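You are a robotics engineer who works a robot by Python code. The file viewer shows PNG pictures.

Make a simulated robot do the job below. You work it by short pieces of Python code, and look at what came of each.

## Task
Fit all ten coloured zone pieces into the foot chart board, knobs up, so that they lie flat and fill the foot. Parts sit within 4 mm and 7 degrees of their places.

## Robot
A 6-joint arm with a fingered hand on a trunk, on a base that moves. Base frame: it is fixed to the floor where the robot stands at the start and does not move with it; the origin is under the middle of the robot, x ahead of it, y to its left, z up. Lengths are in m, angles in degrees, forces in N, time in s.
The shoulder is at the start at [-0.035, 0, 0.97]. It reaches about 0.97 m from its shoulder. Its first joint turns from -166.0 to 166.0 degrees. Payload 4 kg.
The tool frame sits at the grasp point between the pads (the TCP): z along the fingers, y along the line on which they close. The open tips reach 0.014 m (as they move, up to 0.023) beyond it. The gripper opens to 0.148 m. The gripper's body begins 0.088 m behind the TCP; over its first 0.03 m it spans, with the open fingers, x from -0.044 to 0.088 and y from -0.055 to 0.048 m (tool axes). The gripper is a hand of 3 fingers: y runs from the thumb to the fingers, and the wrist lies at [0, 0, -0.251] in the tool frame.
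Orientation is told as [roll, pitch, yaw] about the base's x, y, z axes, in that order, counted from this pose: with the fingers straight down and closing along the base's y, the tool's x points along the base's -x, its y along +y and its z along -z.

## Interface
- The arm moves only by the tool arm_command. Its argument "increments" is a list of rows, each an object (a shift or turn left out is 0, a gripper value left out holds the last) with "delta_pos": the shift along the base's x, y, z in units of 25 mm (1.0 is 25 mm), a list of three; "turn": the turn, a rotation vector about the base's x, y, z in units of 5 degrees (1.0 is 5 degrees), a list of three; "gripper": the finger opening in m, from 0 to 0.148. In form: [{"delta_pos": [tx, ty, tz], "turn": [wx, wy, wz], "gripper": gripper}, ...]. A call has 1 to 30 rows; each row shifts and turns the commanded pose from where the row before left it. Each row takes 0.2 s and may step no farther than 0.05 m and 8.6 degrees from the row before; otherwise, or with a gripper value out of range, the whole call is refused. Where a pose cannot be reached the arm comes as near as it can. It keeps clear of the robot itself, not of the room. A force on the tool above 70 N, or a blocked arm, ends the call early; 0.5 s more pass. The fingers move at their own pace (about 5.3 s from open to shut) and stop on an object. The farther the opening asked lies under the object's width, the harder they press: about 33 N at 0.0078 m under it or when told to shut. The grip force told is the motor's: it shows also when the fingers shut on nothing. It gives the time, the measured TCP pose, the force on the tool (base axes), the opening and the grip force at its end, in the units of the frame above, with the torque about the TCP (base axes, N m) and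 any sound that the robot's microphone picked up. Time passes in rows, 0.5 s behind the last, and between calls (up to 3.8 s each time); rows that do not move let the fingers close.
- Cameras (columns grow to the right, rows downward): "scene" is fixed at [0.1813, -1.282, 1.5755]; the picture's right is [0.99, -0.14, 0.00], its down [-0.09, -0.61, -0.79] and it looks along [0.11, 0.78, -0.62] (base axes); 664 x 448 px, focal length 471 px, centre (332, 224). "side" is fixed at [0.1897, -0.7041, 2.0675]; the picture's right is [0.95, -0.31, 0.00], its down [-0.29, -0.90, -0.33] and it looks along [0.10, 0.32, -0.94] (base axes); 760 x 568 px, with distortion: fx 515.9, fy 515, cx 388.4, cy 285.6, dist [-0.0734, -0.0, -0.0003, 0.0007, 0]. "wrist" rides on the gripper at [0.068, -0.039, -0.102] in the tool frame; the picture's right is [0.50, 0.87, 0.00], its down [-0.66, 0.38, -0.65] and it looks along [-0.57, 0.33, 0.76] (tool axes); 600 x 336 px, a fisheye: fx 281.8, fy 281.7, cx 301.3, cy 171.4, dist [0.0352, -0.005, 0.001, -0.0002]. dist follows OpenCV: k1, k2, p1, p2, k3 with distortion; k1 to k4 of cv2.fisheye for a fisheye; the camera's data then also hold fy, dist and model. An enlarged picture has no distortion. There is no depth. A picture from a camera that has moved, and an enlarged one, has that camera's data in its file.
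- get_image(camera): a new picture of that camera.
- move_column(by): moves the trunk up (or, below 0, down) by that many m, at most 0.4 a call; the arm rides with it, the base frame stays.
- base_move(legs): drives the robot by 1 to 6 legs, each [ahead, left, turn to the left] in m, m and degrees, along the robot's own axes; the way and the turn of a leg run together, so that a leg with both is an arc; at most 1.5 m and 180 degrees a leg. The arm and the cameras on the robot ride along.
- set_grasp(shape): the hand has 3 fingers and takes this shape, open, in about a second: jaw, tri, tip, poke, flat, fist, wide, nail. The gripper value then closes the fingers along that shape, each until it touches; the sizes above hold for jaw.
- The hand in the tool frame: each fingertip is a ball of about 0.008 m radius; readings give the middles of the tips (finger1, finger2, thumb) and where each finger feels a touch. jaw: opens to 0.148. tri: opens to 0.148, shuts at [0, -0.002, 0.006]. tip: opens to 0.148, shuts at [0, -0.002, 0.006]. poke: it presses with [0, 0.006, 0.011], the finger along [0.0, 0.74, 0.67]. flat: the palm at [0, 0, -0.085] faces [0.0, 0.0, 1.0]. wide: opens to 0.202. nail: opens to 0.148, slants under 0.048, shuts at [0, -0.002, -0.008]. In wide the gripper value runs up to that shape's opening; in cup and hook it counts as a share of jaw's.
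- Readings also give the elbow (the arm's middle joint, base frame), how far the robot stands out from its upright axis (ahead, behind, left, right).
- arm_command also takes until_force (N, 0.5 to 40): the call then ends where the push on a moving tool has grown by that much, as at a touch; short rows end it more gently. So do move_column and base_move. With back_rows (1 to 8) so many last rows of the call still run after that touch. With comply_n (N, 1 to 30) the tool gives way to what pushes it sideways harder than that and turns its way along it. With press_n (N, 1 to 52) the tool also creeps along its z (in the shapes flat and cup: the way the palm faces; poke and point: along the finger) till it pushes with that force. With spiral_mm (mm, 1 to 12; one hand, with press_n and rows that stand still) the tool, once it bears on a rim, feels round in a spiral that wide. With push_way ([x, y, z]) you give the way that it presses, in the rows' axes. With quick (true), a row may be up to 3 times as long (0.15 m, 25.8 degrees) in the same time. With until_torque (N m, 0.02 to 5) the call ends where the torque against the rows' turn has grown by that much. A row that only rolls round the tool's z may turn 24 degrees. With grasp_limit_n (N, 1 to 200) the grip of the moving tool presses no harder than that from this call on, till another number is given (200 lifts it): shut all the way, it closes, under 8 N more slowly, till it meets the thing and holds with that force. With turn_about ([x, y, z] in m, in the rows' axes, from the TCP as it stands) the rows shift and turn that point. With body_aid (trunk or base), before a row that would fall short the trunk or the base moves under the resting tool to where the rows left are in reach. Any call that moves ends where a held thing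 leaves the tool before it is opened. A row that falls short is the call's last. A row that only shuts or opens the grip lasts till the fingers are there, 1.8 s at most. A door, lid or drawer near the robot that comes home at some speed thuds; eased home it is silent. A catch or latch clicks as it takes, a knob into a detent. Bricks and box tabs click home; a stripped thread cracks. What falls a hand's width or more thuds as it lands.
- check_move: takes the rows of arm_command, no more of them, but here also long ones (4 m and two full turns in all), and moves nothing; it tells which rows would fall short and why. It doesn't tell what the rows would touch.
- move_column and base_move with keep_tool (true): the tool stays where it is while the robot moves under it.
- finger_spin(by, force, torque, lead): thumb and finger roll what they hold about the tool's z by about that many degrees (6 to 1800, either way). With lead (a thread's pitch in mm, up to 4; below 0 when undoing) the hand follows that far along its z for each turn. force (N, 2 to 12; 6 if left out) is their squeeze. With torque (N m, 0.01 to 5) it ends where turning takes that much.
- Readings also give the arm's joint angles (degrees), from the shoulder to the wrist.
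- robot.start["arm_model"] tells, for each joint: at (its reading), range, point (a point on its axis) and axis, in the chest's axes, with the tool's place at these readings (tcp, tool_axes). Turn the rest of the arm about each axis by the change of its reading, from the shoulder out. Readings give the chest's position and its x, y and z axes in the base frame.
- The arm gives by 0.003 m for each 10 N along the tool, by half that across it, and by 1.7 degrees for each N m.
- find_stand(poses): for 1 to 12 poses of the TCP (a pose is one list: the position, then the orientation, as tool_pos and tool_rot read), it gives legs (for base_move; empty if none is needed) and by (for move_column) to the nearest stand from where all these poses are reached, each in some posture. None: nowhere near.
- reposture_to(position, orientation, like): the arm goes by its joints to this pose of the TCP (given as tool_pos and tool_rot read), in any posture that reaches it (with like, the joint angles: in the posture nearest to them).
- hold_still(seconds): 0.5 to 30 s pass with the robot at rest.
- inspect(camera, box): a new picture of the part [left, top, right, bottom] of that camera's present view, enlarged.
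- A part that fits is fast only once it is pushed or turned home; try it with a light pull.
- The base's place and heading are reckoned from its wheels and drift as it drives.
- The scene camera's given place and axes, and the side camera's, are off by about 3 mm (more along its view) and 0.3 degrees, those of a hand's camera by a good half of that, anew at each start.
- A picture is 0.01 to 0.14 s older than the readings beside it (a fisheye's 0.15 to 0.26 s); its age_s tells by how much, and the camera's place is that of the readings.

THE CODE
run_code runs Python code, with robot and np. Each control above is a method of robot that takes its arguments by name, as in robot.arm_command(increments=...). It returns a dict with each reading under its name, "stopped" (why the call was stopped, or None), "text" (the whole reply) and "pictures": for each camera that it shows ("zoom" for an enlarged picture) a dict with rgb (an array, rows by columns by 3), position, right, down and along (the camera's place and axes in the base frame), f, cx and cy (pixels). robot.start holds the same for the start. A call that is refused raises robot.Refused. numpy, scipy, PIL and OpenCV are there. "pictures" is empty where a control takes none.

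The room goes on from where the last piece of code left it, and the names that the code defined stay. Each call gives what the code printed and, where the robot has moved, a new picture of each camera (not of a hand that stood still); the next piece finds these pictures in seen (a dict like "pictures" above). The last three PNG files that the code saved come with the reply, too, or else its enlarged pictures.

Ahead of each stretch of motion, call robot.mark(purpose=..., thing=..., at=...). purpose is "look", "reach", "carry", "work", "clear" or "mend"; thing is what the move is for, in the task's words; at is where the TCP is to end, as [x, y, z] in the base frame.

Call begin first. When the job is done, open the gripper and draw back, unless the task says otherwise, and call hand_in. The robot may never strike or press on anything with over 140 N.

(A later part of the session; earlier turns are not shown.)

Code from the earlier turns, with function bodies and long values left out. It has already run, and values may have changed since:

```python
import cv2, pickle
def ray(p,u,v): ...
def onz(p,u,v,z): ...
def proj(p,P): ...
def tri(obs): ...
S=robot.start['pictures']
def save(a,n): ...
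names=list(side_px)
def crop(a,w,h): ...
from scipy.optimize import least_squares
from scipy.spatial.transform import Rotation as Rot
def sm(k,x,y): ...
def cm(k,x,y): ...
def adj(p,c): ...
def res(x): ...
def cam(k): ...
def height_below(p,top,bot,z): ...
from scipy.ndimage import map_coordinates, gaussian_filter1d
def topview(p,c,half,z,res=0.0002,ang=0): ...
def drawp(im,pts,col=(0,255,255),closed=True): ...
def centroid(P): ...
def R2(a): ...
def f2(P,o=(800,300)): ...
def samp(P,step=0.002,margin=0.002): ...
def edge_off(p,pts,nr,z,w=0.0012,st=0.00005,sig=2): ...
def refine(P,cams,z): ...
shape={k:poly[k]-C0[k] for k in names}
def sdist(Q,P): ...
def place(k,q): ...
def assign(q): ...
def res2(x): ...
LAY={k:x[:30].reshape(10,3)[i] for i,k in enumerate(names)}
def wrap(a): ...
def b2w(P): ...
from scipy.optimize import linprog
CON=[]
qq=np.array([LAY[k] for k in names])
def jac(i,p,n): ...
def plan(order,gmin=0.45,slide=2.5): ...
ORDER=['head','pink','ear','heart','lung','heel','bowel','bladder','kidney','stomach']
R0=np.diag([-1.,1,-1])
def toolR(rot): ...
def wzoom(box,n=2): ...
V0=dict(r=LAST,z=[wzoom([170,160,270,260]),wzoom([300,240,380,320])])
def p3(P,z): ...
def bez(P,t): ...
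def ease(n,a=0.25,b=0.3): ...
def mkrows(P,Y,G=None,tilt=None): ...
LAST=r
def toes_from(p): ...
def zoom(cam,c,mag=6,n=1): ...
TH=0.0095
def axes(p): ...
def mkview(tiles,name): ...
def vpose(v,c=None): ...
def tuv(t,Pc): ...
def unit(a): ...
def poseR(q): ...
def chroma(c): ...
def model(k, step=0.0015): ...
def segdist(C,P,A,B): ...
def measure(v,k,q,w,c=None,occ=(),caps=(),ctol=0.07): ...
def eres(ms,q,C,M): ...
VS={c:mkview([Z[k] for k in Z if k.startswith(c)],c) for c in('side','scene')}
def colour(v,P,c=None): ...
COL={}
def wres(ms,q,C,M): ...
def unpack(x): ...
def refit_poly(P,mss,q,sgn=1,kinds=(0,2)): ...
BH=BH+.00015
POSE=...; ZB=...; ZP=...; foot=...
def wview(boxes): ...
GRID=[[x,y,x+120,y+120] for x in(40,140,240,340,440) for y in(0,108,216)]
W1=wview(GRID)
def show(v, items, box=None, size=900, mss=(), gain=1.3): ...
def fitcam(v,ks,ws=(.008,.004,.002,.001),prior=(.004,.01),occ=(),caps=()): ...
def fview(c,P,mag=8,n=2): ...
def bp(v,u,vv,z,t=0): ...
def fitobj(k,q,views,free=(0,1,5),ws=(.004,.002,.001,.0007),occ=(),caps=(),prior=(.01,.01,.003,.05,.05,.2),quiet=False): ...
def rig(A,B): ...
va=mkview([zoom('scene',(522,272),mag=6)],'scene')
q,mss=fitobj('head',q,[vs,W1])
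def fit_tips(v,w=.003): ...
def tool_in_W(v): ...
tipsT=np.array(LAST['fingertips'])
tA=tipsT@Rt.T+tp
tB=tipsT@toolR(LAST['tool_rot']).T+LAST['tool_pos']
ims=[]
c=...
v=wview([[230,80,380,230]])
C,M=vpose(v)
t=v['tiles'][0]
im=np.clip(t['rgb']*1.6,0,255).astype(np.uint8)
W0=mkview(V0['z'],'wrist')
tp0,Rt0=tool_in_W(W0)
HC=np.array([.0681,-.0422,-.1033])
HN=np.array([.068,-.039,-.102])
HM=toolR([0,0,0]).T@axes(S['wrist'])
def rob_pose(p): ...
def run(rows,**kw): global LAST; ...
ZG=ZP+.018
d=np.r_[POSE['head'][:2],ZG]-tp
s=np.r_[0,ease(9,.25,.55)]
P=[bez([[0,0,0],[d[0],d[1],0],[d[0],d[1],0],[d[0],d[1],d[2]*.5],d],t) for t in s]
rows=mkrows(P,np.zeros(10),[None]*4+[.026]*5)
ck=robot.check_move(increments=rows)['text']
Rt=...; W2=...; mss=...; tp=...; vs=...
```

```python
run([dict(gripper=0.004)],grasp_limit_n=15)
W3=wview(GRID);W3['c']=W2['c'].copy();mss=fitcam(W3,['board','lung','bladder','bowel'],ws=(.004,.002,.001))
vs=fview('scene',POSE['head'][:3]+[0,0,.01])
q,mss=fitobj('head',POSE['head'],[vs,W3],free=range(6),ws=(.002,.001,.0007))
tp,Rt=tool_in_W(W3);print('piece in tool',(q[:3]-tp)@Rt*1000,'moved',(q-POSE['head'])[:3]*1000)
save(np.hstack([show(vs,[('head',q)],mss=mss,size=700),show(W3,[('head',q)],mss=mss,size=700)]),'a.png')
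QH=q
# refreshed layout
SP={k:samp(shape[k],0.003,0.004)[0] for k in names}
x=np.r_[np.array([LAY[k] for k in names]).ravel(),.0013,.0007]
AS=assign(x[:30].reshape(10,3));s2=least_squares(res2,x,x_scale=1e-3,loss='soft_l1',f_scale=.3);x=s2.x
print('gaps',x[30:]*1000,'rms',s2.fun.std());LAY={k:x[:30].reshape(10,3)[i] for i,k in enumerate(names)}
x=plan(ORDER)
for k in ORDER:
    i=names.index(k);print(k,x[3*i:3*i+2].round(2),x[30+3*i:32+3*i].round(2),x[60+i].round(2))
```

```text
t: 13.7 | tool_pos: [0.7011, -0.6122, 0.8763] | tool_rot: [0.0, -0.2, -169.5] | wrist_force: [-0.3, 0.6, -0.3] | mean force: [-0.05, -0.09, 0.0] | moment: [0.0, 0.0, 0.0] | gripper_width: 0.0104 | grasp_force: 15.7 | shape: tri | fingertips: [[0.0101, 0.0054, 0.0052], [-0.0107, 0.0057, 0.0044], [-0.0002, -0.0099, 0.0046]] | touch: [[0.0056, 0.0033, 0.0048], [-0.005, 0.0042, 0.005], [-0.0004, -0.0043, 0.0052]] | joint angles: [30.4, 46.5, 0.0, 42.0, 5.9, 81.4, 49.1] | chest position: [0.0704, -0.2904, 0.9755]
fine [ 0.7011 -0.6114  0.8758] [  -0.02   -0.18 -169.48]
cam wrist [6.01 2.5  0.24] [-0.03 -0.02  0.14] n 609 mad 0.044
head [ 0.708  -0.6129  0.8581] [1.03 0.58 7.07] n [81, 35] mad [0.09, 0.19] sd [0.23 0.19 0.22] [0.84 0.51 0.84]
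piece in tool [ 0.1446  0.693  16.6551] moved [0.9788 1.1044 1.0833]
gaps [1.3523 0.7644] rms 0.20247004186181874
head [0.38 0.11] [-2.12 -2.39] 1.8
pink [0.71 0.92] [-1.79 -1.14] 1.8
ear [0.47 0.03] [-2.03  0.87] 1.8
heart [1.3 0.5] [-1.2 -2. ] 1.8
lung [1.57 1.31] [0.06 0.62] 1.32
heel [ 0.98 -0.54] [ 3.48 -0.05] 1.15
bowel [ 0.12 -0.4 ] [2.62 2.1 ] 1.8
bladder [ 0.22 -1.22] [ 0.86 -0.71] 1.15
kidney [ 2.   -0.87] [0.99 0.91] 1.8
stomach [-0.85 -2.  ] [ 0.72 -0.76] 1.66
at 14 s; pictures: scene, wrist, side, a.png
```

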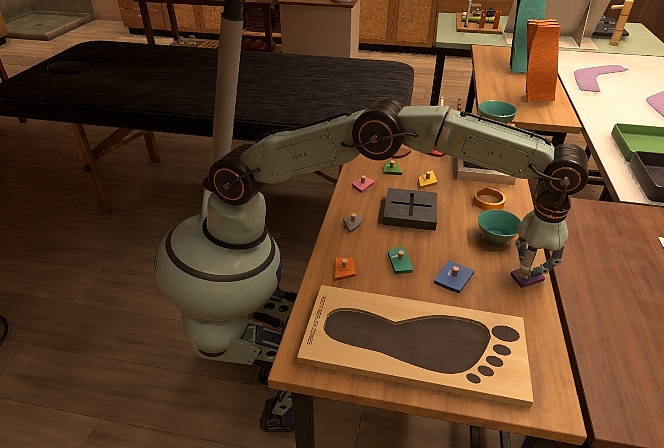

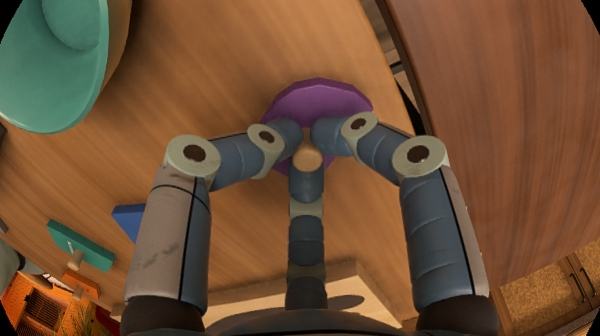

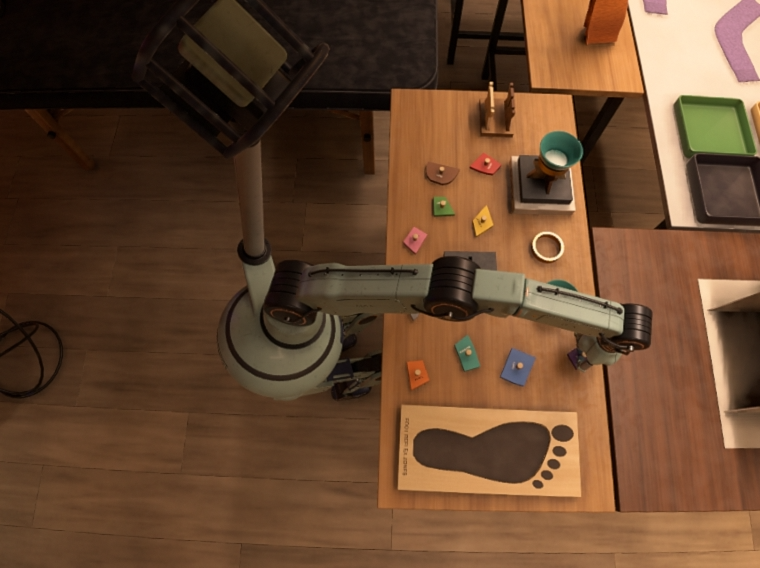

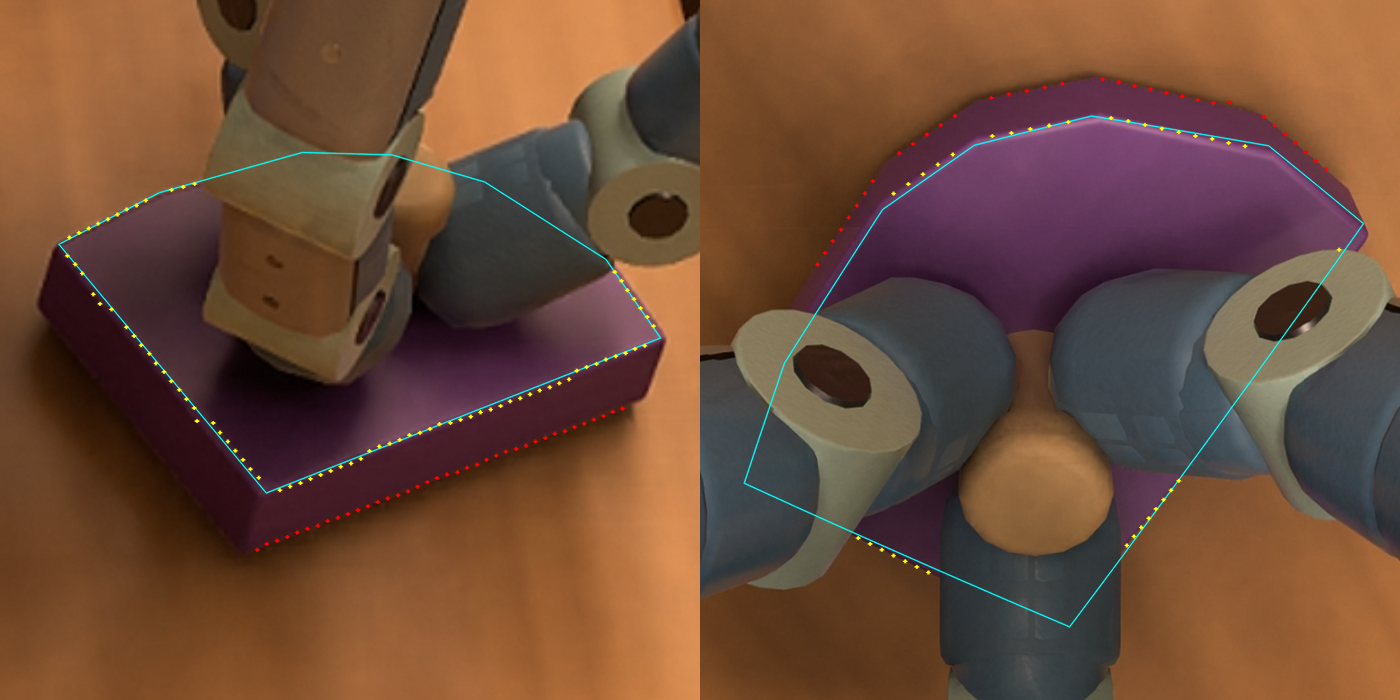

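```python
def measure(v,k,q,w,c=None,occ=(),caps=(),ctol=0.08):
    C,M=vpose(v,c);Pl,Nl,K=model(k);R=poseR(q);P=Pl@R.T+q[:3];N=Nl@R.T;up=R[:,2]
    d=unit(P-C);T=np.cross(up,N);m=unit(np.cross(d,T));m*=np.sign((m*N).sum(1))[:,None]
    face=-(d*N).sum(1);K=K.copy();ok=np.ones(len(P),bool)
    if k!='board':
        ok&=~((K==1)&(face<=0));near=(K==0)&(face>0);ok&=~(near&(face<0.3));K[near]=2
        ok&=segdist(C,P,q[:3]+up*.004,q[:3]+up*.017)>0.009
    for A,B,rad in caps: ok&=segdist(C,P,A,B)>rad
    for kk,qo in occ:
        if kk==k: continue
        for zz in(qo[2],qo[2]-TH):
            X=C+d*((zz-C[2])/d[:,2])[:,None];L=(X[:,:2]-qo[:2])@R2(qo[5])
            if kk=='board':
                if zz==qo[2]: ok&=~((sdist(L,foot)>-.001)&(np.abs(L)<BH).all(1)&(P[:,2]<zz-.001))
            else: ok&=~((sdist(L,shape[kk])<(0.0015 if k=='board' else 0.0003))&(P[:,2]<zz-(-.001 if k=='board' else .001)))
        if kk!='board': ok&=segdist(C,P,qo[:3]+[0,0,.004],qo[:3]+[0,0,.017])>0.009
    pad=0.0011;st=0.00005;s=np.arange(-w-pad,w+pad+1e-9,st);npad=int(round(pad/st))
    Pc=(P[:,None]+m[:,None]*s[None,:,None]-C)@M
    best=np.full(len(P),1.0);ti=np.full(len(P),-1)
    for i,t in enumerate(v['tiles']):
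        uv=tuv(t,Pc[:,[0,-1]]);H,W=t['rgb'].shape[:2]
        mg=np.minimum(np.minimum(uv[...,0],W-1-uv[...,0]),np.minimum(uv[...,1],H-1-uv[...,1])).min(1)
        sc=np.where((mg>6)&(Pc[:,0,2]>0),t['f']+np.minimum(mg,30),0);ti[sc>best]=i;best=np.maximum(best,sc)
    ok&=ti>=0;pr=np.zeros((len(P),len(s),3));Tc=T@M
    for i,t in enumerate(v['tiles']):
        sel=ok&(ti==i)
        if sel.any():
            for o in(-.0004,0,.0004):
                uv=tuv(t,Pc[sel]+o*Tc[sel][:,None])
                pr[sel]+=np.stack([map_coordinates(t['rgb'][...,ch],[uv[...,1],uv[...,0]],order=1,mode='nearest') for ch in range(3)],-1)/3
    sg=3;sm_=gaussian_filter1d(pr,sg,axis=1);gv=gaussian_filter1d(pr,sg,axis=1,order=1)/st/1000;g=np.linalg.norm(gv,axis=-1)
    o=int(round(.0006/st));ins=np.roll(sm_,o,1);outs=np.roll(sm_,-o,1);col=COL[v['name']][k]
    ci=np.linalg.norm(chroma(ins)-col,axis=-1);co=np.linalg.norm(chroma(outs)-col,axis=-1)
    if k=='board': G=g/10;sc=G*(ci<ctol)*(ins.sum(-1)>outs.sum(-1)*1.08)
    else:
        gc=np.linalg.norm(np.gradient(chroma(sm_),axis=1),axis=-1)/st/1000;gi=gv.sum(-1)/(sm_.sum(-1)+40)
        sil=np.hypot(gc/.05,gi/(.3 if k in('heel','ear') else 1.2))
        G=np.where(K[:,None]==2,np.maximum(-gv.sum(-1),0)/25,sil)
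        sc=G*np.where(K[:,None]==2,(ci<ctol*1.5)&(co<ctol*2.5),(ci<np.where(K==1,ctol*2.5,ctol*1.5)[:,None]))
        if k not in('heel','ear'):
            hue=unit(col-np.array([.47,.32,.21]));sc*=(K[:,None]==2)|(((chroma(ins)-chroma(outs))*hue).sum(-1)>.025)
    sc=np.minimum(sc,3+.2*sc)*np.exp(-(s/w)**2*.3);sc[:,:npad]=0;sc[:,-npad:]=0
    sc*=(G>=np.roll(G,1,1))&(G>=np.roll(G,-1,1))
    j=sc.argmax(1);ar=np.arange(len(P));ok&=sc[ar,j]>1
    j=np.clip(j,npad,len(s)-npad-1);ss=s[j].copy()
    if k!='board':
        # undo the pull of a colour edge toward its darker side: cross of the two sides' shares
        for i in np.where(ok&(K!=2))[0]:
            a,b=ins[i,j[i]],outs[i,j[i]];A=np.array([a,b]).T
            if np.linalg.norm(chroma(a)-chroma(b))>.04:
                sh=np.linalg.lstsq(A,sm_[i,j[i]-o:j[i]+o+1].T,rcond=None)[0];e=sh[1]-.5
            else: e=(sm_[i,j[i]-o:j[i]+o+1]-(a+b)/2)@(b-a)
            z=np.where((e[:-1]<0)&(e[1:]>=0))[0]
            if len(z): z=z[np.abs(z-o).argmin()];ss[i]=s[j[i]-o+z]+st*e[z]/(e[z]-e[z+1])
    dc=unit((P+m*ss[:,None]-C)@M)
    return dict(v=v,k=k,Pl=Pl[ok],Nl=Nl[ok],K=K[ok],dc=dc[ok],s=ss[ok],i=ar[ok],face=face[ok])
KW=np.array([1,.6,.4,.6,.6,1.]);KB=np.zeros(6)
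P0={k:POSE[k].copy() for k in names};P0['head']=np.array([0.6604,-0.6411,ZP,0,0,-0.0016])
P0['head'],_=fitobj('head',P0['head'],[VS['side'],VS['scene']],ws=(.001,.0007))
for it in range(3):
    E=[]
    for k in names:
        mss=[measure(VS[c],k,P0[k],.001) for c in VS]
        if k=='head':
            for v in(W1,W2): m=measure(v,k,POSE[k],.001);m['q']=POSE[k];mss.append(m)
        new=refit_poly(shape[k],mss,P0[k],kinds=(0,2) if it==0 else (0,1,2));c=centroid(new)[0];shape[k]=new-c;P0[k][:2]+=R2(P0[k][5])@c;POSE[k][:2]+=R2(POSE[k][5])@c
        mss=[measure(VS[c],k,P0[k],.001) for c in VS]
        for m in mss: sel=(m['K']==1)&(m['face']>.4);E+=list(m['s'][sel]/m['face'][sel])
        if it==2: print(k,[[(int(t),int((m['K']==t).sum()),round(float(np.median(m['s'][m['K']==t]))*1000,2),round(float(np.std(m['s'][m['K']==t]))*1000,2)) for t in np.unique(m['K'])] for m in mss])
    TH+=np.median(E);print('TH',TH)
def relayout():
    global SP,AS,LAY
    SP={k:samp(shape[k],0.003,0.004)[0] for k in names}
    x=np.r_[np.array([LAY[k] for k in names]).ravel(),.0013,.0007]
    AS=assign(x[:30].reshape(10,3));s2=least_squares(res2,x,x_scale=1e-3,loss='soft_l1',f_scale=.3);x=s2.x
    print('gaps',x[30:]*1000,'rms',s2.fun.std());LAY={k:x[:30].reshape(10,3)[i] for i,k in enumerate(names)}
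relayout()
q,mss=fitobj('head',QH,[vs,W3],free=range(6),ws=(.002,.0015,.001,.0007));QH=q
save(np.hstack([show(vs,[('head',q)],mss=mss,size=700),show(W3,[('head',q)],mss=mss,size=700)]),'a.png')
```

```text
head [ 0.6601 -0.6416  0.857 ] [ 0.    0.   -0.11] n [82, 102] mad [0.08, 0.06] sd [0.18 0.09 0.  ] [0.   0.   0.27]
TH 0.009540688905452533
TH 0.009561938856272769
heel [[(0, 42, -0.0, 0.06), (1, 82, -0.07, 0.19), (2, 14, -0.25, 0.12)], [(0, 55, 0.01, 0.05), (1, 73, 0.15, 0.16), (2, 48, -0.07, 0.09)]]
heart [[(0, 77, 0.18, 0.07), (1, 26, -0.14, 0.16)], [(0, 63, -0.16, 0.05), (1, 62, 0.03, 0.08), (2, 9, 0.1, 0.06)]]
kidney [[(0, 55, 0.0, 0.02), (1, 70, -0.04, 0.2), (2, 35, 0.0, 0.03)], [(0, 78, -0.0, 0.09), (1, 35, -0.04, 0.06), (2, 35, 0.2, 0.05)]]
stomach [[(0, 75, -0.03, 0.06), (1, 64, -0.09, 0.17)], [(0, 61, 0.02, 0.07), (1, 64, 0.02, 0.2), (2, 36, 0.1, 0.04)]]
pink [[(0, 57, 0.02, 0.03), (1, 52, 0.09, 0.17), (2, 17, -0.05, 0.02)], [(0, 41, -0.03, 0.03), (1, 58, -0.1, 0.12), (2, 62, 0.05, 0.09)]]
ear [[(0, 47, 0.01, 0.06), (1, 58, 0.14, 0.3)], [(0, 23, -0.01, 0.07), (1, 69, -0.1, 0.14), (2, 16, 0.25, 0.08)]]
bowel [[(0, 54, -0.01, 0.06), (1, 73, -0.28, 0.2)], [(0, 89, 0.04, 0.12), (1, 31, 0.06, 0.06), (2, 31, 0.1, 0.04)]]
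bladder [[(0, 73, 0.02, 0.03), (1, 24, -0.75, 0.02)], [(0, 73, -0.02, 0.02), (1, 25, 0.16, 0.04), (2, 24, 0.15, 0.04)]]
lung [[(0, 87, 0.03, 0.05), (1, 83, -0.8, 0.45)], [(0, 87, 0.09, 0.09), (1, 84, -0.05, 0.04), (2, 35, 0.1, 0.08)]]
head [[(0, 76, -0.0, 0.12), (1, 35, 0.02, 0.14), (2, 26, -0.35, 0.05)], [(0, 40, -0.04, 0.06), (1, 64, -0.14, 0.11), (2, 64, -0.2, 0.07)]]
TH 0.00955709955787535
gaps [1.075  0.5513] rms 0.09900219664879494
head [ 0.7079 -0.613   0.8582] [ 0.21 -0.21  6.25] n [85, 38] mad [0.09, 0.09] sd [0.14 0.14 0.16] [0.78 0.41 0.48]
at 14 s; pictures: a.png
```

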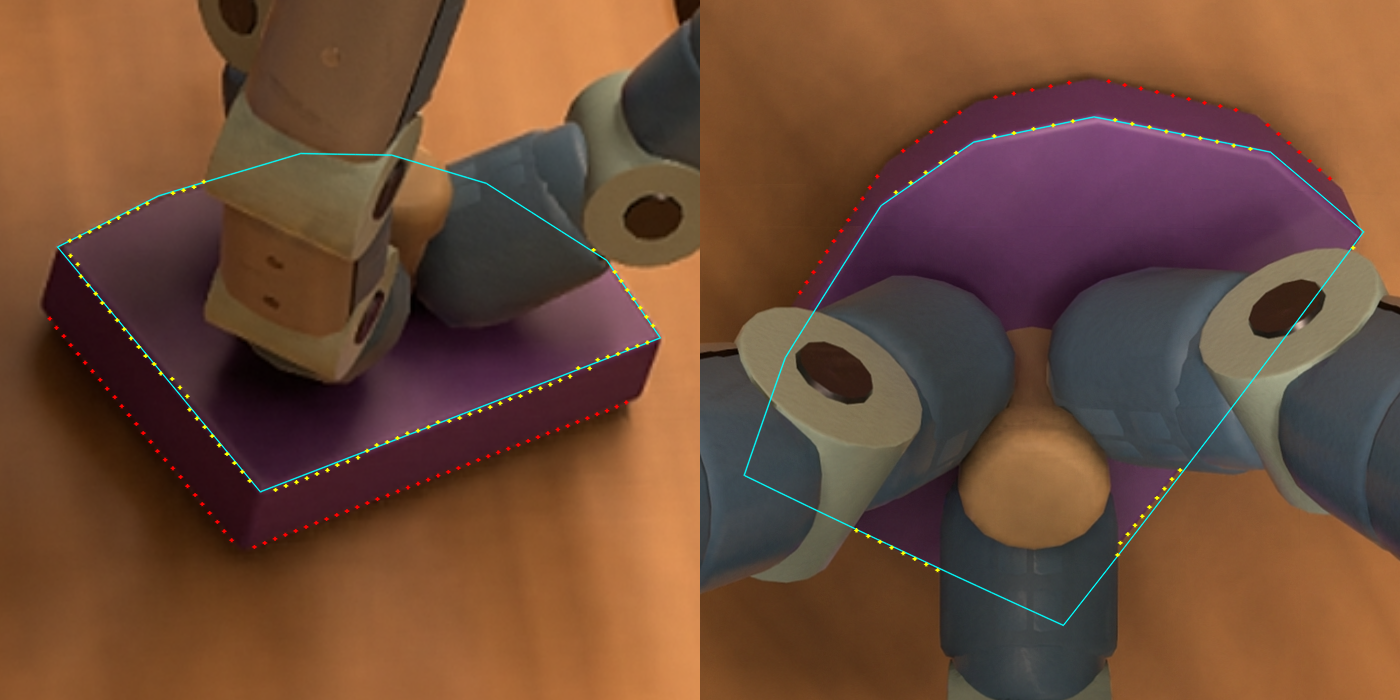

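```python
DONE={}
def inboard(q):
    b=POSE['board'];return np.r_[R2(-b[5])@(q[:2]-b[:2]),q[5]-b[5]]
def toW(l,z):
    b=POSE['board'];return np.r_[R2(b[5])@l[:2]+b[:2],z,0,0,l[2]+b[5]]
def offs(k,q):
    l=inboard(q)-LAY[k];return np.r_[l[:2]*1000,wrap(np.degrees(l[2]))]
def tgt(k,o,z): return toW(LAY[k]+np.r_[np.asarray(o[:2])/1000,np.radians(o[2])],z)
def mkcon():
    global CON,qq
    CON=[];qq=np.array([LAY[k] for k in names]);AS=assign(qq)
    for i,k in enumerate(names):
        pts,nr,idx=samp(shape[k],0.003,0.004);Q=pts@R2(qq[i,2]).T+qq[i,:2];N=nr@R2(qq[i,2]).T
        for e in np.unique(idx):
            for j in np.unique(AS[i][idx==e]):
                w=np.where((idx==e)&(AS[i]==j))[0]
                for a in {w[0],w[-1]}: CON.append((i,j,Q[a],N[a],0.58 if j==10 else 1.16))
mkcon()
def plan2(order=None,gmin=0.4,gw=0.25,slide=2.5,cap=1.7,pr=True):
    order=order or ORDER;pos={names.index(k):n for n,k in enumerate(order)};A=[];b=[];n_=131
    fixed={names.index(k):offs(k,POSE[k]) for k in DONE}
    for i,j,p,n,g in CON:
        if not(i in fixed and(j==10 or j in fixed)):
            r=np.zeros(n_);r[3*i:3*i+3]=jac(i,p,n)
            if j<10: r[3*j:3*j+3]=-jac(j,p,n)
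            A.append(r);b.append(g-(gmin if j<10 else gw))
        if i not in fixed and(j==10 or pos[j]<pos[i]):
            r=np.zeros(n_);r[30+3*i:33+3*i]=jac(i,p,n);r[60+i]=1
            if j<10: r[3*j:3*j+3]=-jac(j,p,n)
            A.append(r);b.append(g)
    for i in range(10):
        r=np.zeros(n_);r[70]=1;r[60+i]=-1;A.append(r);b.append(0)
        for d in range(3):
            for s in(1,-1):
                r=np.zeros(n_);r[3*i+d]=s;r[30+3*i+d]=-s;r[71+3*i+d]=-1;A.append(r);b.append(0)
                r=np.zeros(n_);r[3*i+d]=s;r[101+3*i+d]=-1;A.append(r);b.append(0)
    c=np.zeros(n_);c[60:70]=-1;c[70]=-10;c[71:101]=np.tile([.04,.04,.3],10);c[101:]=np.tile([.03,.03,.5],10)
    bd=[(-1.5,1.5),(-1.5,1.5),(-.8,.8)]*10+[(-6,6),(-6,6),(-8,8)]*10+[(-1,cap)]*11+[(0,slide)]*30+[(0,9)]*30
    for i,o in fixed.items():
        for d in range(3): bd[3*i+d]=(o[d],o[d])
    s=linprog(c,np.array(A),b,bounds=bd)
    if s.x is None: print('relax');return plan2(order,gmin-.1,gw-.1,slide,cap,pr)
    x=s.x;PL={}
    for k in order:
        i=names.index(k)
        if k not in DONE:
            PL[k]=dict(fin=x[3*i:3*i+3],drop=x[30+3*i:33+3*i],cl=x[60+i])
            if pr: print(k,'final',PL[k]['fin'].round(2),'drop',PL[k]['drop'].round(2),'clear',round(PL[k]['cl'],2))
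    return PL
PL=plan2()
def arc(d,h0,h1,dyaw=0,vmax=.04,a=.3,b=.4,nmin=8,lead=None):
    d=np.asarray(d,float);u=np.array([0,0,1.]);t=np.linspace(0,1,400)
    cp=[0*d,u*h0*.6,u*h0,u*h0+d*[.25,.25,0],d+u*h1-d*[.25,.25,0],d+u*h1,d+u*h1*.6,d]
    B=np.array([bez(cp,x) for x in t]);hp=np.linalg.norm(B[:,:2],axis=1)/np.linalg.norm(d[:2])
    dl=np.hypot(np.linalg.norm(np.diff(B,axis=0)*[1,1,1.3],axis=1)/vmax,np.diff(hp)*abs(dyaw)/10.5);L=np.r_[0,np.cumsum(dl)]
    while True:
        for n in range(max(nmin,int(L[-1]/(1-a/2-b/2))) if L[-1]/(1-a/2-b/2)<30 else 30,31):
            s=np.r_[0,ease(n,a,b)]*L[-1];P=np.array([np.interp(s,L,B[:,i]) for i in range(3)]).T;Y=np.interp(s,L,hp)*dyaw
            if np.abs(np.diff(Y)).max()<8.5 and np.linalg.norm(np.diff(P,axis=0),axis=1).max()<.049: return P,Y
        a*=.9;b*=.9;assert a>.02
def wpoly(k,q): return shape[k]@R2(q[5]).T+q[:2]
BLOCK=np.array([[.434,-.383],[.567,-.428],[.612,-.302],[.479,-.257]])
def path_clear(k,q,P,Y):
    # least vertical gap of the carried piece's underside over whatever lies within 8 mm beside it
    worst={}
    for s in np.linspace(0,len(P)-1,4*len(P)):
        p=np.array([np.interp(s,range(len(P)),P[:,i]) for i in range(3)]);qq_=q+np.r_[p,0,0,np.radians(np.interp(s,range(len(P)),Y))]
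        W=wpoly(k,qq_);Wd=samp(W,.005,0)[0];zb=qq_[2]-TH;hit=[]
        for m in names:
            if m==k: continue
            if sdist(POSE[m][None,:2],W)[0]<.0075+.005: hit.append((m+' knob',POSE[m][2]+.021))
            if sdist(Wd,wpoly(m,POSE[m])).min()<.008: hit.append((m,POSE[m][2]))
        if sdist(Wd,BLOCK).min()<.008: hit.append(('block',.885))
        if sdist(np.array([[.698,-.473]]),W)[0]<.065: hit.append(('bowl',.91))
        b=POSE['board']
        if (np.abs((Wd-b[:2])@R2(b[5]))<BH+.008).all(1).any(): hit.append(('board',ZB))
        for n,z in hit: worst[n]=min(worst.get(n,999),round((zb-z)*1000))
    return worst
ZH=ZB+TH+.006
def carry(k,q,h0,h1,label,dyaw_near=None,go=True,corr=(0,0,0)):
    T=tgt(k,PL[k]['drop'],ZH);dy=wrap(np.degrees(T[5]-q[5]))
    if dyaw_near is not None: dy=dyaw_near+wrap(dy-dyaw_near)
    d=T[:3]-q[:3]+corr;P,Y=arc(d,h0,h1,dy);cl=path_clear(k,q,P,Y);print('carry',d,round(dy,1),len(P)-1,cl)
    tl=-R2(np.radians(dy))@np.degrees(q[3:5]);tl=tl if np.linalg.norm(tl)>1.5 else None
    rows=mkrows(P,Y);ck=robot.check_move(increments=rows)['text']
    if not ck.startswith('every') or min(cl.values())<3: print('NOT RUN',ck);return None
    if not go: return None
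    robot.mark(purpose='carry',thing=label+' zone piece',at=[float(a) for a in LAST['tool_pos']+d-[0,0,.014]])
    run(rows);T[3:5]=R2(np.radians(dy))@q[3:5];return T
def look(k,q,ws=(.004,.002,.001,.0007),c0=None,pic=True,side=False):
    global WV,SV
    occ=[(m,POSE[m]) for m in DONE]+[('board',POSE['board'])]
    c=WV['c'].copy() if c0 is None else c0
    WV=wview(GRID);WV['c']=c
    m1=fitcam(WV,['board'],ws=(.008,.004,.002,.001,.0007),occ=occ+[(k,q)])
    tp,Rt=tool_in_W(WV);q=q.copy()
    if INH is not None:
        q[:3]=tp+Rt@INH[0];Rp=Rt@INH[1];q[5]=np.arctan2(Rp[1,0],Rp[0,0]);q[3:5]=[-Rp[1,2],Rp[0,2]]
    SV=fview('scene',q[:3],mag=7,n=3);views=[SV,WV]+([fview('side',q[:3],n=3)] if side else [])
    qp=q.copy();q,mss=fitobj(k,q,views,free=range(6),ws=ws,occ=occ)
    print('  vs carried-along guess',((q-qp)[:3]*1000).round(2),np.degrees(q-qp)[3:].round(2),' tool',tp,Rot.from_matrix(Rt@R0).as_euler('xyz',degrees=True).round(2))
    print('  offset from nominal',offs(k,q).round(2),'underside over board top',round((q[2]-TH-ZB)*1000,2),'gaps',gaps(k,q))
    if pic:
        bx=q[:3]+np.array([[1,0,0],[-1,0,0],[0,1,0],[0,-1,0]])*.052
        save(np.hstack([show(v,[(k,q),('board',POSE['board'])],box=bx,mss=mss+m1,size=750) for v in views[:2]]),'a.png')
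    return q
def gaps(k,q):
    l=inboard(q);W=samp(place(k,l),.002,0)[0];g={'wall':round(float(min((-sdist(W,foot)).min(),sdist(foot,place(k,l)).min()))*1000,2)}
    for m in DONE:
        if m!=k:
            Pm=place(m,inboard(POSE[m]));e=min(sdist(W,Pm).min(),sdist(Pm,place(k,l)).min())*1000
            if e<8: g[m]=round(float(e),2)
    return g
def set_inh(q,v):
    global INH
    tp,Rt=tool_in_W(v);INH=((q[:3]-tp)@Rt,Rt.T@poseR(q));print('in hand',(INH[0]*1000).round(2))
set_inh(QH,W3);WV=W3
T=carry('head',QH,.05,.035,'HEAD')
if T is not None: Q=look('head',T)
```

```text
head final [ 0.13  0.31 -0.  ] drop [-1.55 -1.13 -0.  ] clear 1.7
pink final [ 0.67  1.01 -0.  ] drop [-1.29 -0.07 -0.  ] clear 1.7
ear final [ 0.52  0.24 -0.  ] drop [-1.98  0.9  -0.  ] clear 1.7
heart final [ 0.92  0.4  -0.  ] drop [-0.76 -1.5  -0.  ] clear 1.7
lung final [ 1.35  0.55 -0.  ] drop [ 0.06  0.55 -0.  ] clear 1.13
heel final [ 0.87 -0.45 -0.  ] drop [ 3.37 -0.03 -0.  ] clear 1.0
bowel final [ 0.09 -0.33 -0.  ] drop [ 1.22  1.06 -0.  ] clear 1.7
bladder final [ 0.3  -0.64 -0.  ] drop [ 0.73 -0.64 -0.  ] clear 1.0
kidney final [ 1.5  -0.69 -0.  ] drop [ 0.91  0.89 -0.  ] clear 1.65
stomach final [ 0.52 -0.66 -0.  ] drop [ 0.52 -0.66 -0.  ] clear 1.38
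in hand [-0.05  0.79 16.54]
carry [-0.1792 -0.1324  0.0243] -40.1 12 {'board': 6}
t: 16.7 | tool_pos: [0.5226, -0.7449, 0.9017] | tool_rot: [0.0, -0.1, 150.7] | wrist_force: [0.4, -0.4, 0.5] | moment: [0.01, -0.01, 0.02] | gripper_width: 0.0104 | grasp_force: 14.8 | shape: tri | fingertips: [[0.0101, 0.0054, 0.0052], [-0.0107, 0.0057, 0.0044], [-0.0002, -0.0099, 0.0046]] | touch: [[0.0054, 0.0027, 0.0052], [-0.0037, 0.0039, 0.0048], [0.0, -0.0053, 0.005]] | joint angles: [50.8, 34.3, 0.0, 65.9, 9.6, 72.4, 66.5] | chest position: [0.0705, -0.2904, 0.9755]
fine [ 0.5213 -0.7438  0.9011] [ -0.04  -0.08 150.77]
cam wrist [10.09 -2.53  1.49] [ 1.15  0.24 -0.52] n 415 mad 0.144
head [ 0.5278 -0.7468  0.8834] [  3.53  -0.06 -31.88] n [49, 38] mad [0.04, 0.12] sd [0.16 0.19 0.28] [1.06 0.73 0.58]
  vs carried-along guess [-1.03 -0.27 -1.61] [2.35 0.08 2.28]  tool [ 0.5293 -0.7463  0.9016] [ -0.92  -0.86 150.26]
  offset from nominal [-1.91 -2.75  1.95] underside over board top 6.86 gaps {'wall': 1.3}
at 17 s; pictures: scene, wrist, side, a.png
```

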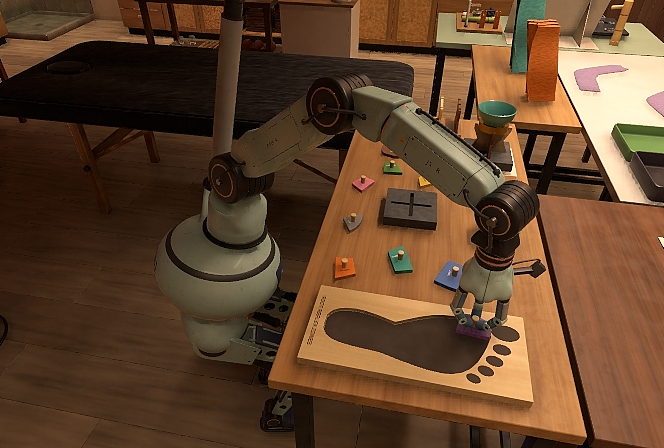

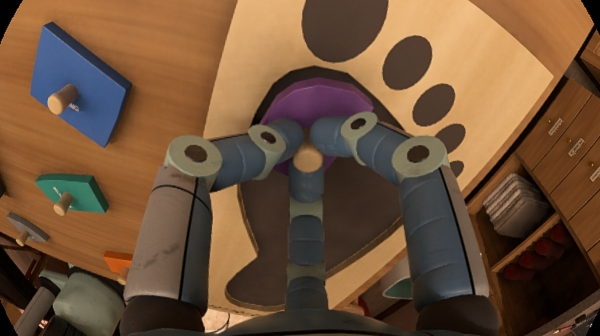

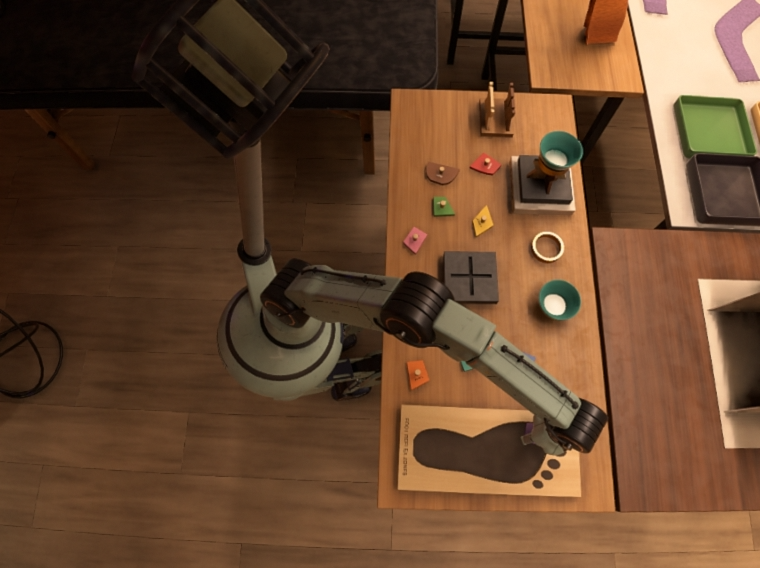

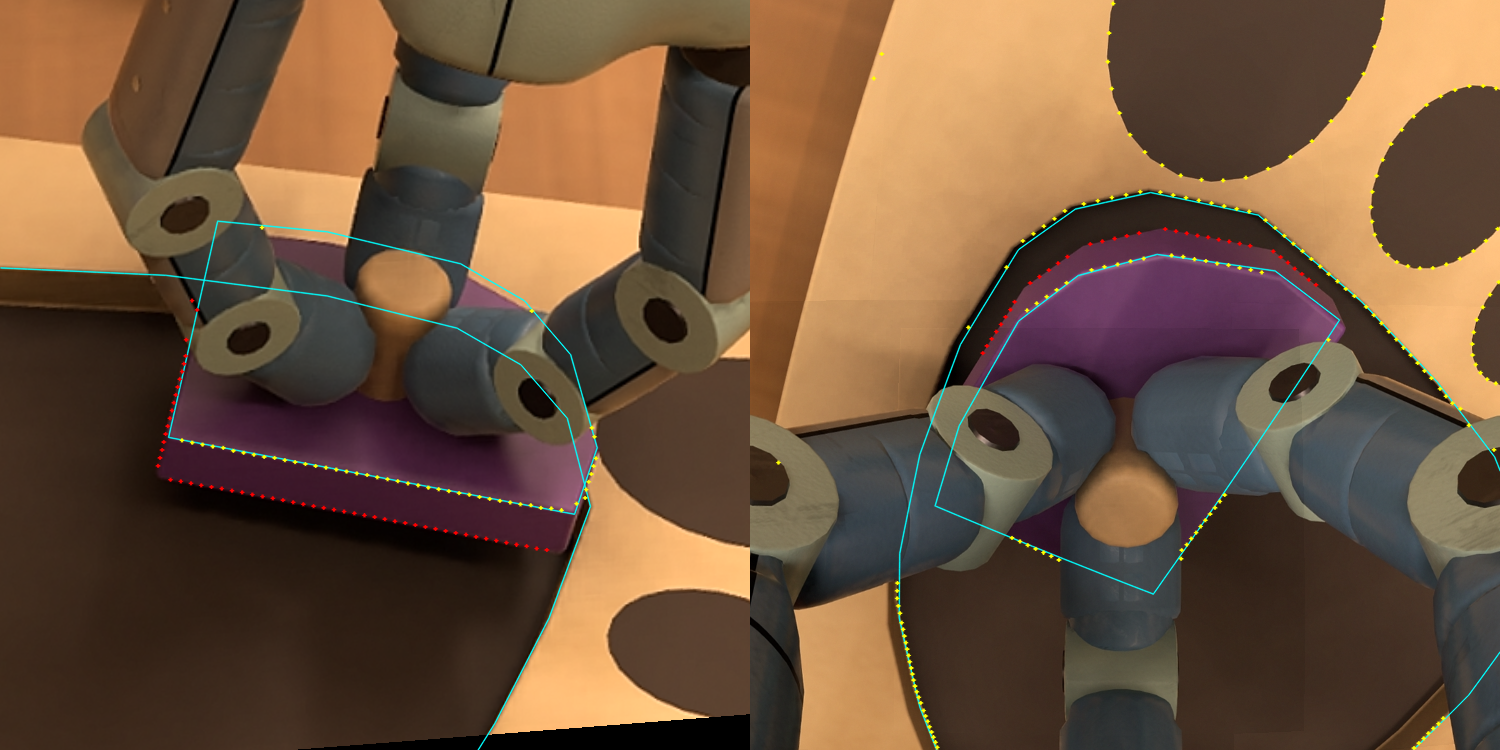

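```python
def sub(m,sel): return {k:(x[sel] if isinstance(x,np.ndarray) else x) for k,x in m.items()}
def fitcam(v,ks,ws=(.008,.004,.002,.001,.0007),prior=(.003,.006),occ=(),caps=()):
    c0=v['c'].copy()
    for w in ws:
        mss=[]
        for k in ks:
            m=measure(v,k,POSE[k],w,occ=occ,caps=caps)
            if k=='board': m=sub(m,(m['K']!=3)|(m['face']<-.02)|((w<.0015)&(m['face']>.35)))
            elif w>.0025: m=sub(m,m['K']!=2)
            mss.append(m)
        def f(c):
            C,M=vpose(v,c);return np.r_[np.concatenate([wres(m,POSE[m['k']],C,M) for m in mss]),(c-c0)[:3]/prior[0]*3,(c-c0)[3:]/prior[1]*3]
        so=least_squares(f,v['c'],x_scale=1e-3,loss='soft_l1',f_scale=1)
        so=least_squares(f,so.x,x_scale=1e-3,loss='cauchy',f_scale=max(1,w*700));v['c']=so.x
    print('cam',v['name'],(v['c'][:3]*1000).round(2),np.degrees(v['c'][3:]).round(2),'n',len(so.fun),'mad',round(np.median(np.abs(so.fun))*.15,3))
    return mss
CW=np.r_[.0062,.0015,.0005,0,0,0]
WV['c']=CW.copy();mss=fitcam(WV,['board','lung','bladder'],occ=[('head',Q)])
e=eres(mss[0],POSE['board'],*vpose(WV));print([(t,(mss[0]['K']==t).sum(),np.median(e[mss[0]['K']==t]).round(2),e[mss[0]['K']==t].std().round(2)) for t in(3,4,5)])
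save(show(WV,[(k,POSE[k]) for k in['board','lung','bladder']],size=1500,mss=mss),'b.png')
tp,Rt=tool_in_W(WV);q=Q.copy();q[:3]=tp+Rt@INH[0];Rp=Rt@INH[1];q[5]=np.arctan2(Rp[1,0],Rp[0,0]);q[3:5]=[-Rp[1,2],Rp[0,2]];print(q[:3],np.degrees(q[3:]),Rot.from_matrix(Rt@R0).as_euler('xyz',degrees=True))
q,m2=fitobj('head',q,[SV,WV],free=range(6),ws=(.003,.002,.001,.0007))
bx=q[:3]+np.array([[1,0,0],[-1,0,0],[0,1,0],[0,-1,0]])*.045
save(np.hstack([show(v,[('head',q),('board',POSE['board'])],box=bx,mss=mss+m2,size=900) for v in(SV,WV)]),'a.png')
```

```text
cam wrist [ 8.21  0.26 -0.66] [-0.   -0.05  0.06] n 820 mad 0.052
[(3, np.int64(191), np.float64(-0.05), np.float64(0.15)), (4, np.int64(119), np.float64(0.01), np.float64(0.14)), (5, np.int64(132), np.float64(-0.1), np.float64(0.11))]
[ 0.5275 -0.747   0.8825] [  0.029   -0.4331 -33.5814] [ -0.0636  -0.0385 150.8259]
head [ 0.5276 -0.747   0.8828] [ -0.22  -0.33 -33.26] n [67, 37] mad [0.12, 0.04] sd [0.16 0.14 0.2 ] [0.69 0.57 0.52]
at 17 s; pictures: b.png, a.png
```

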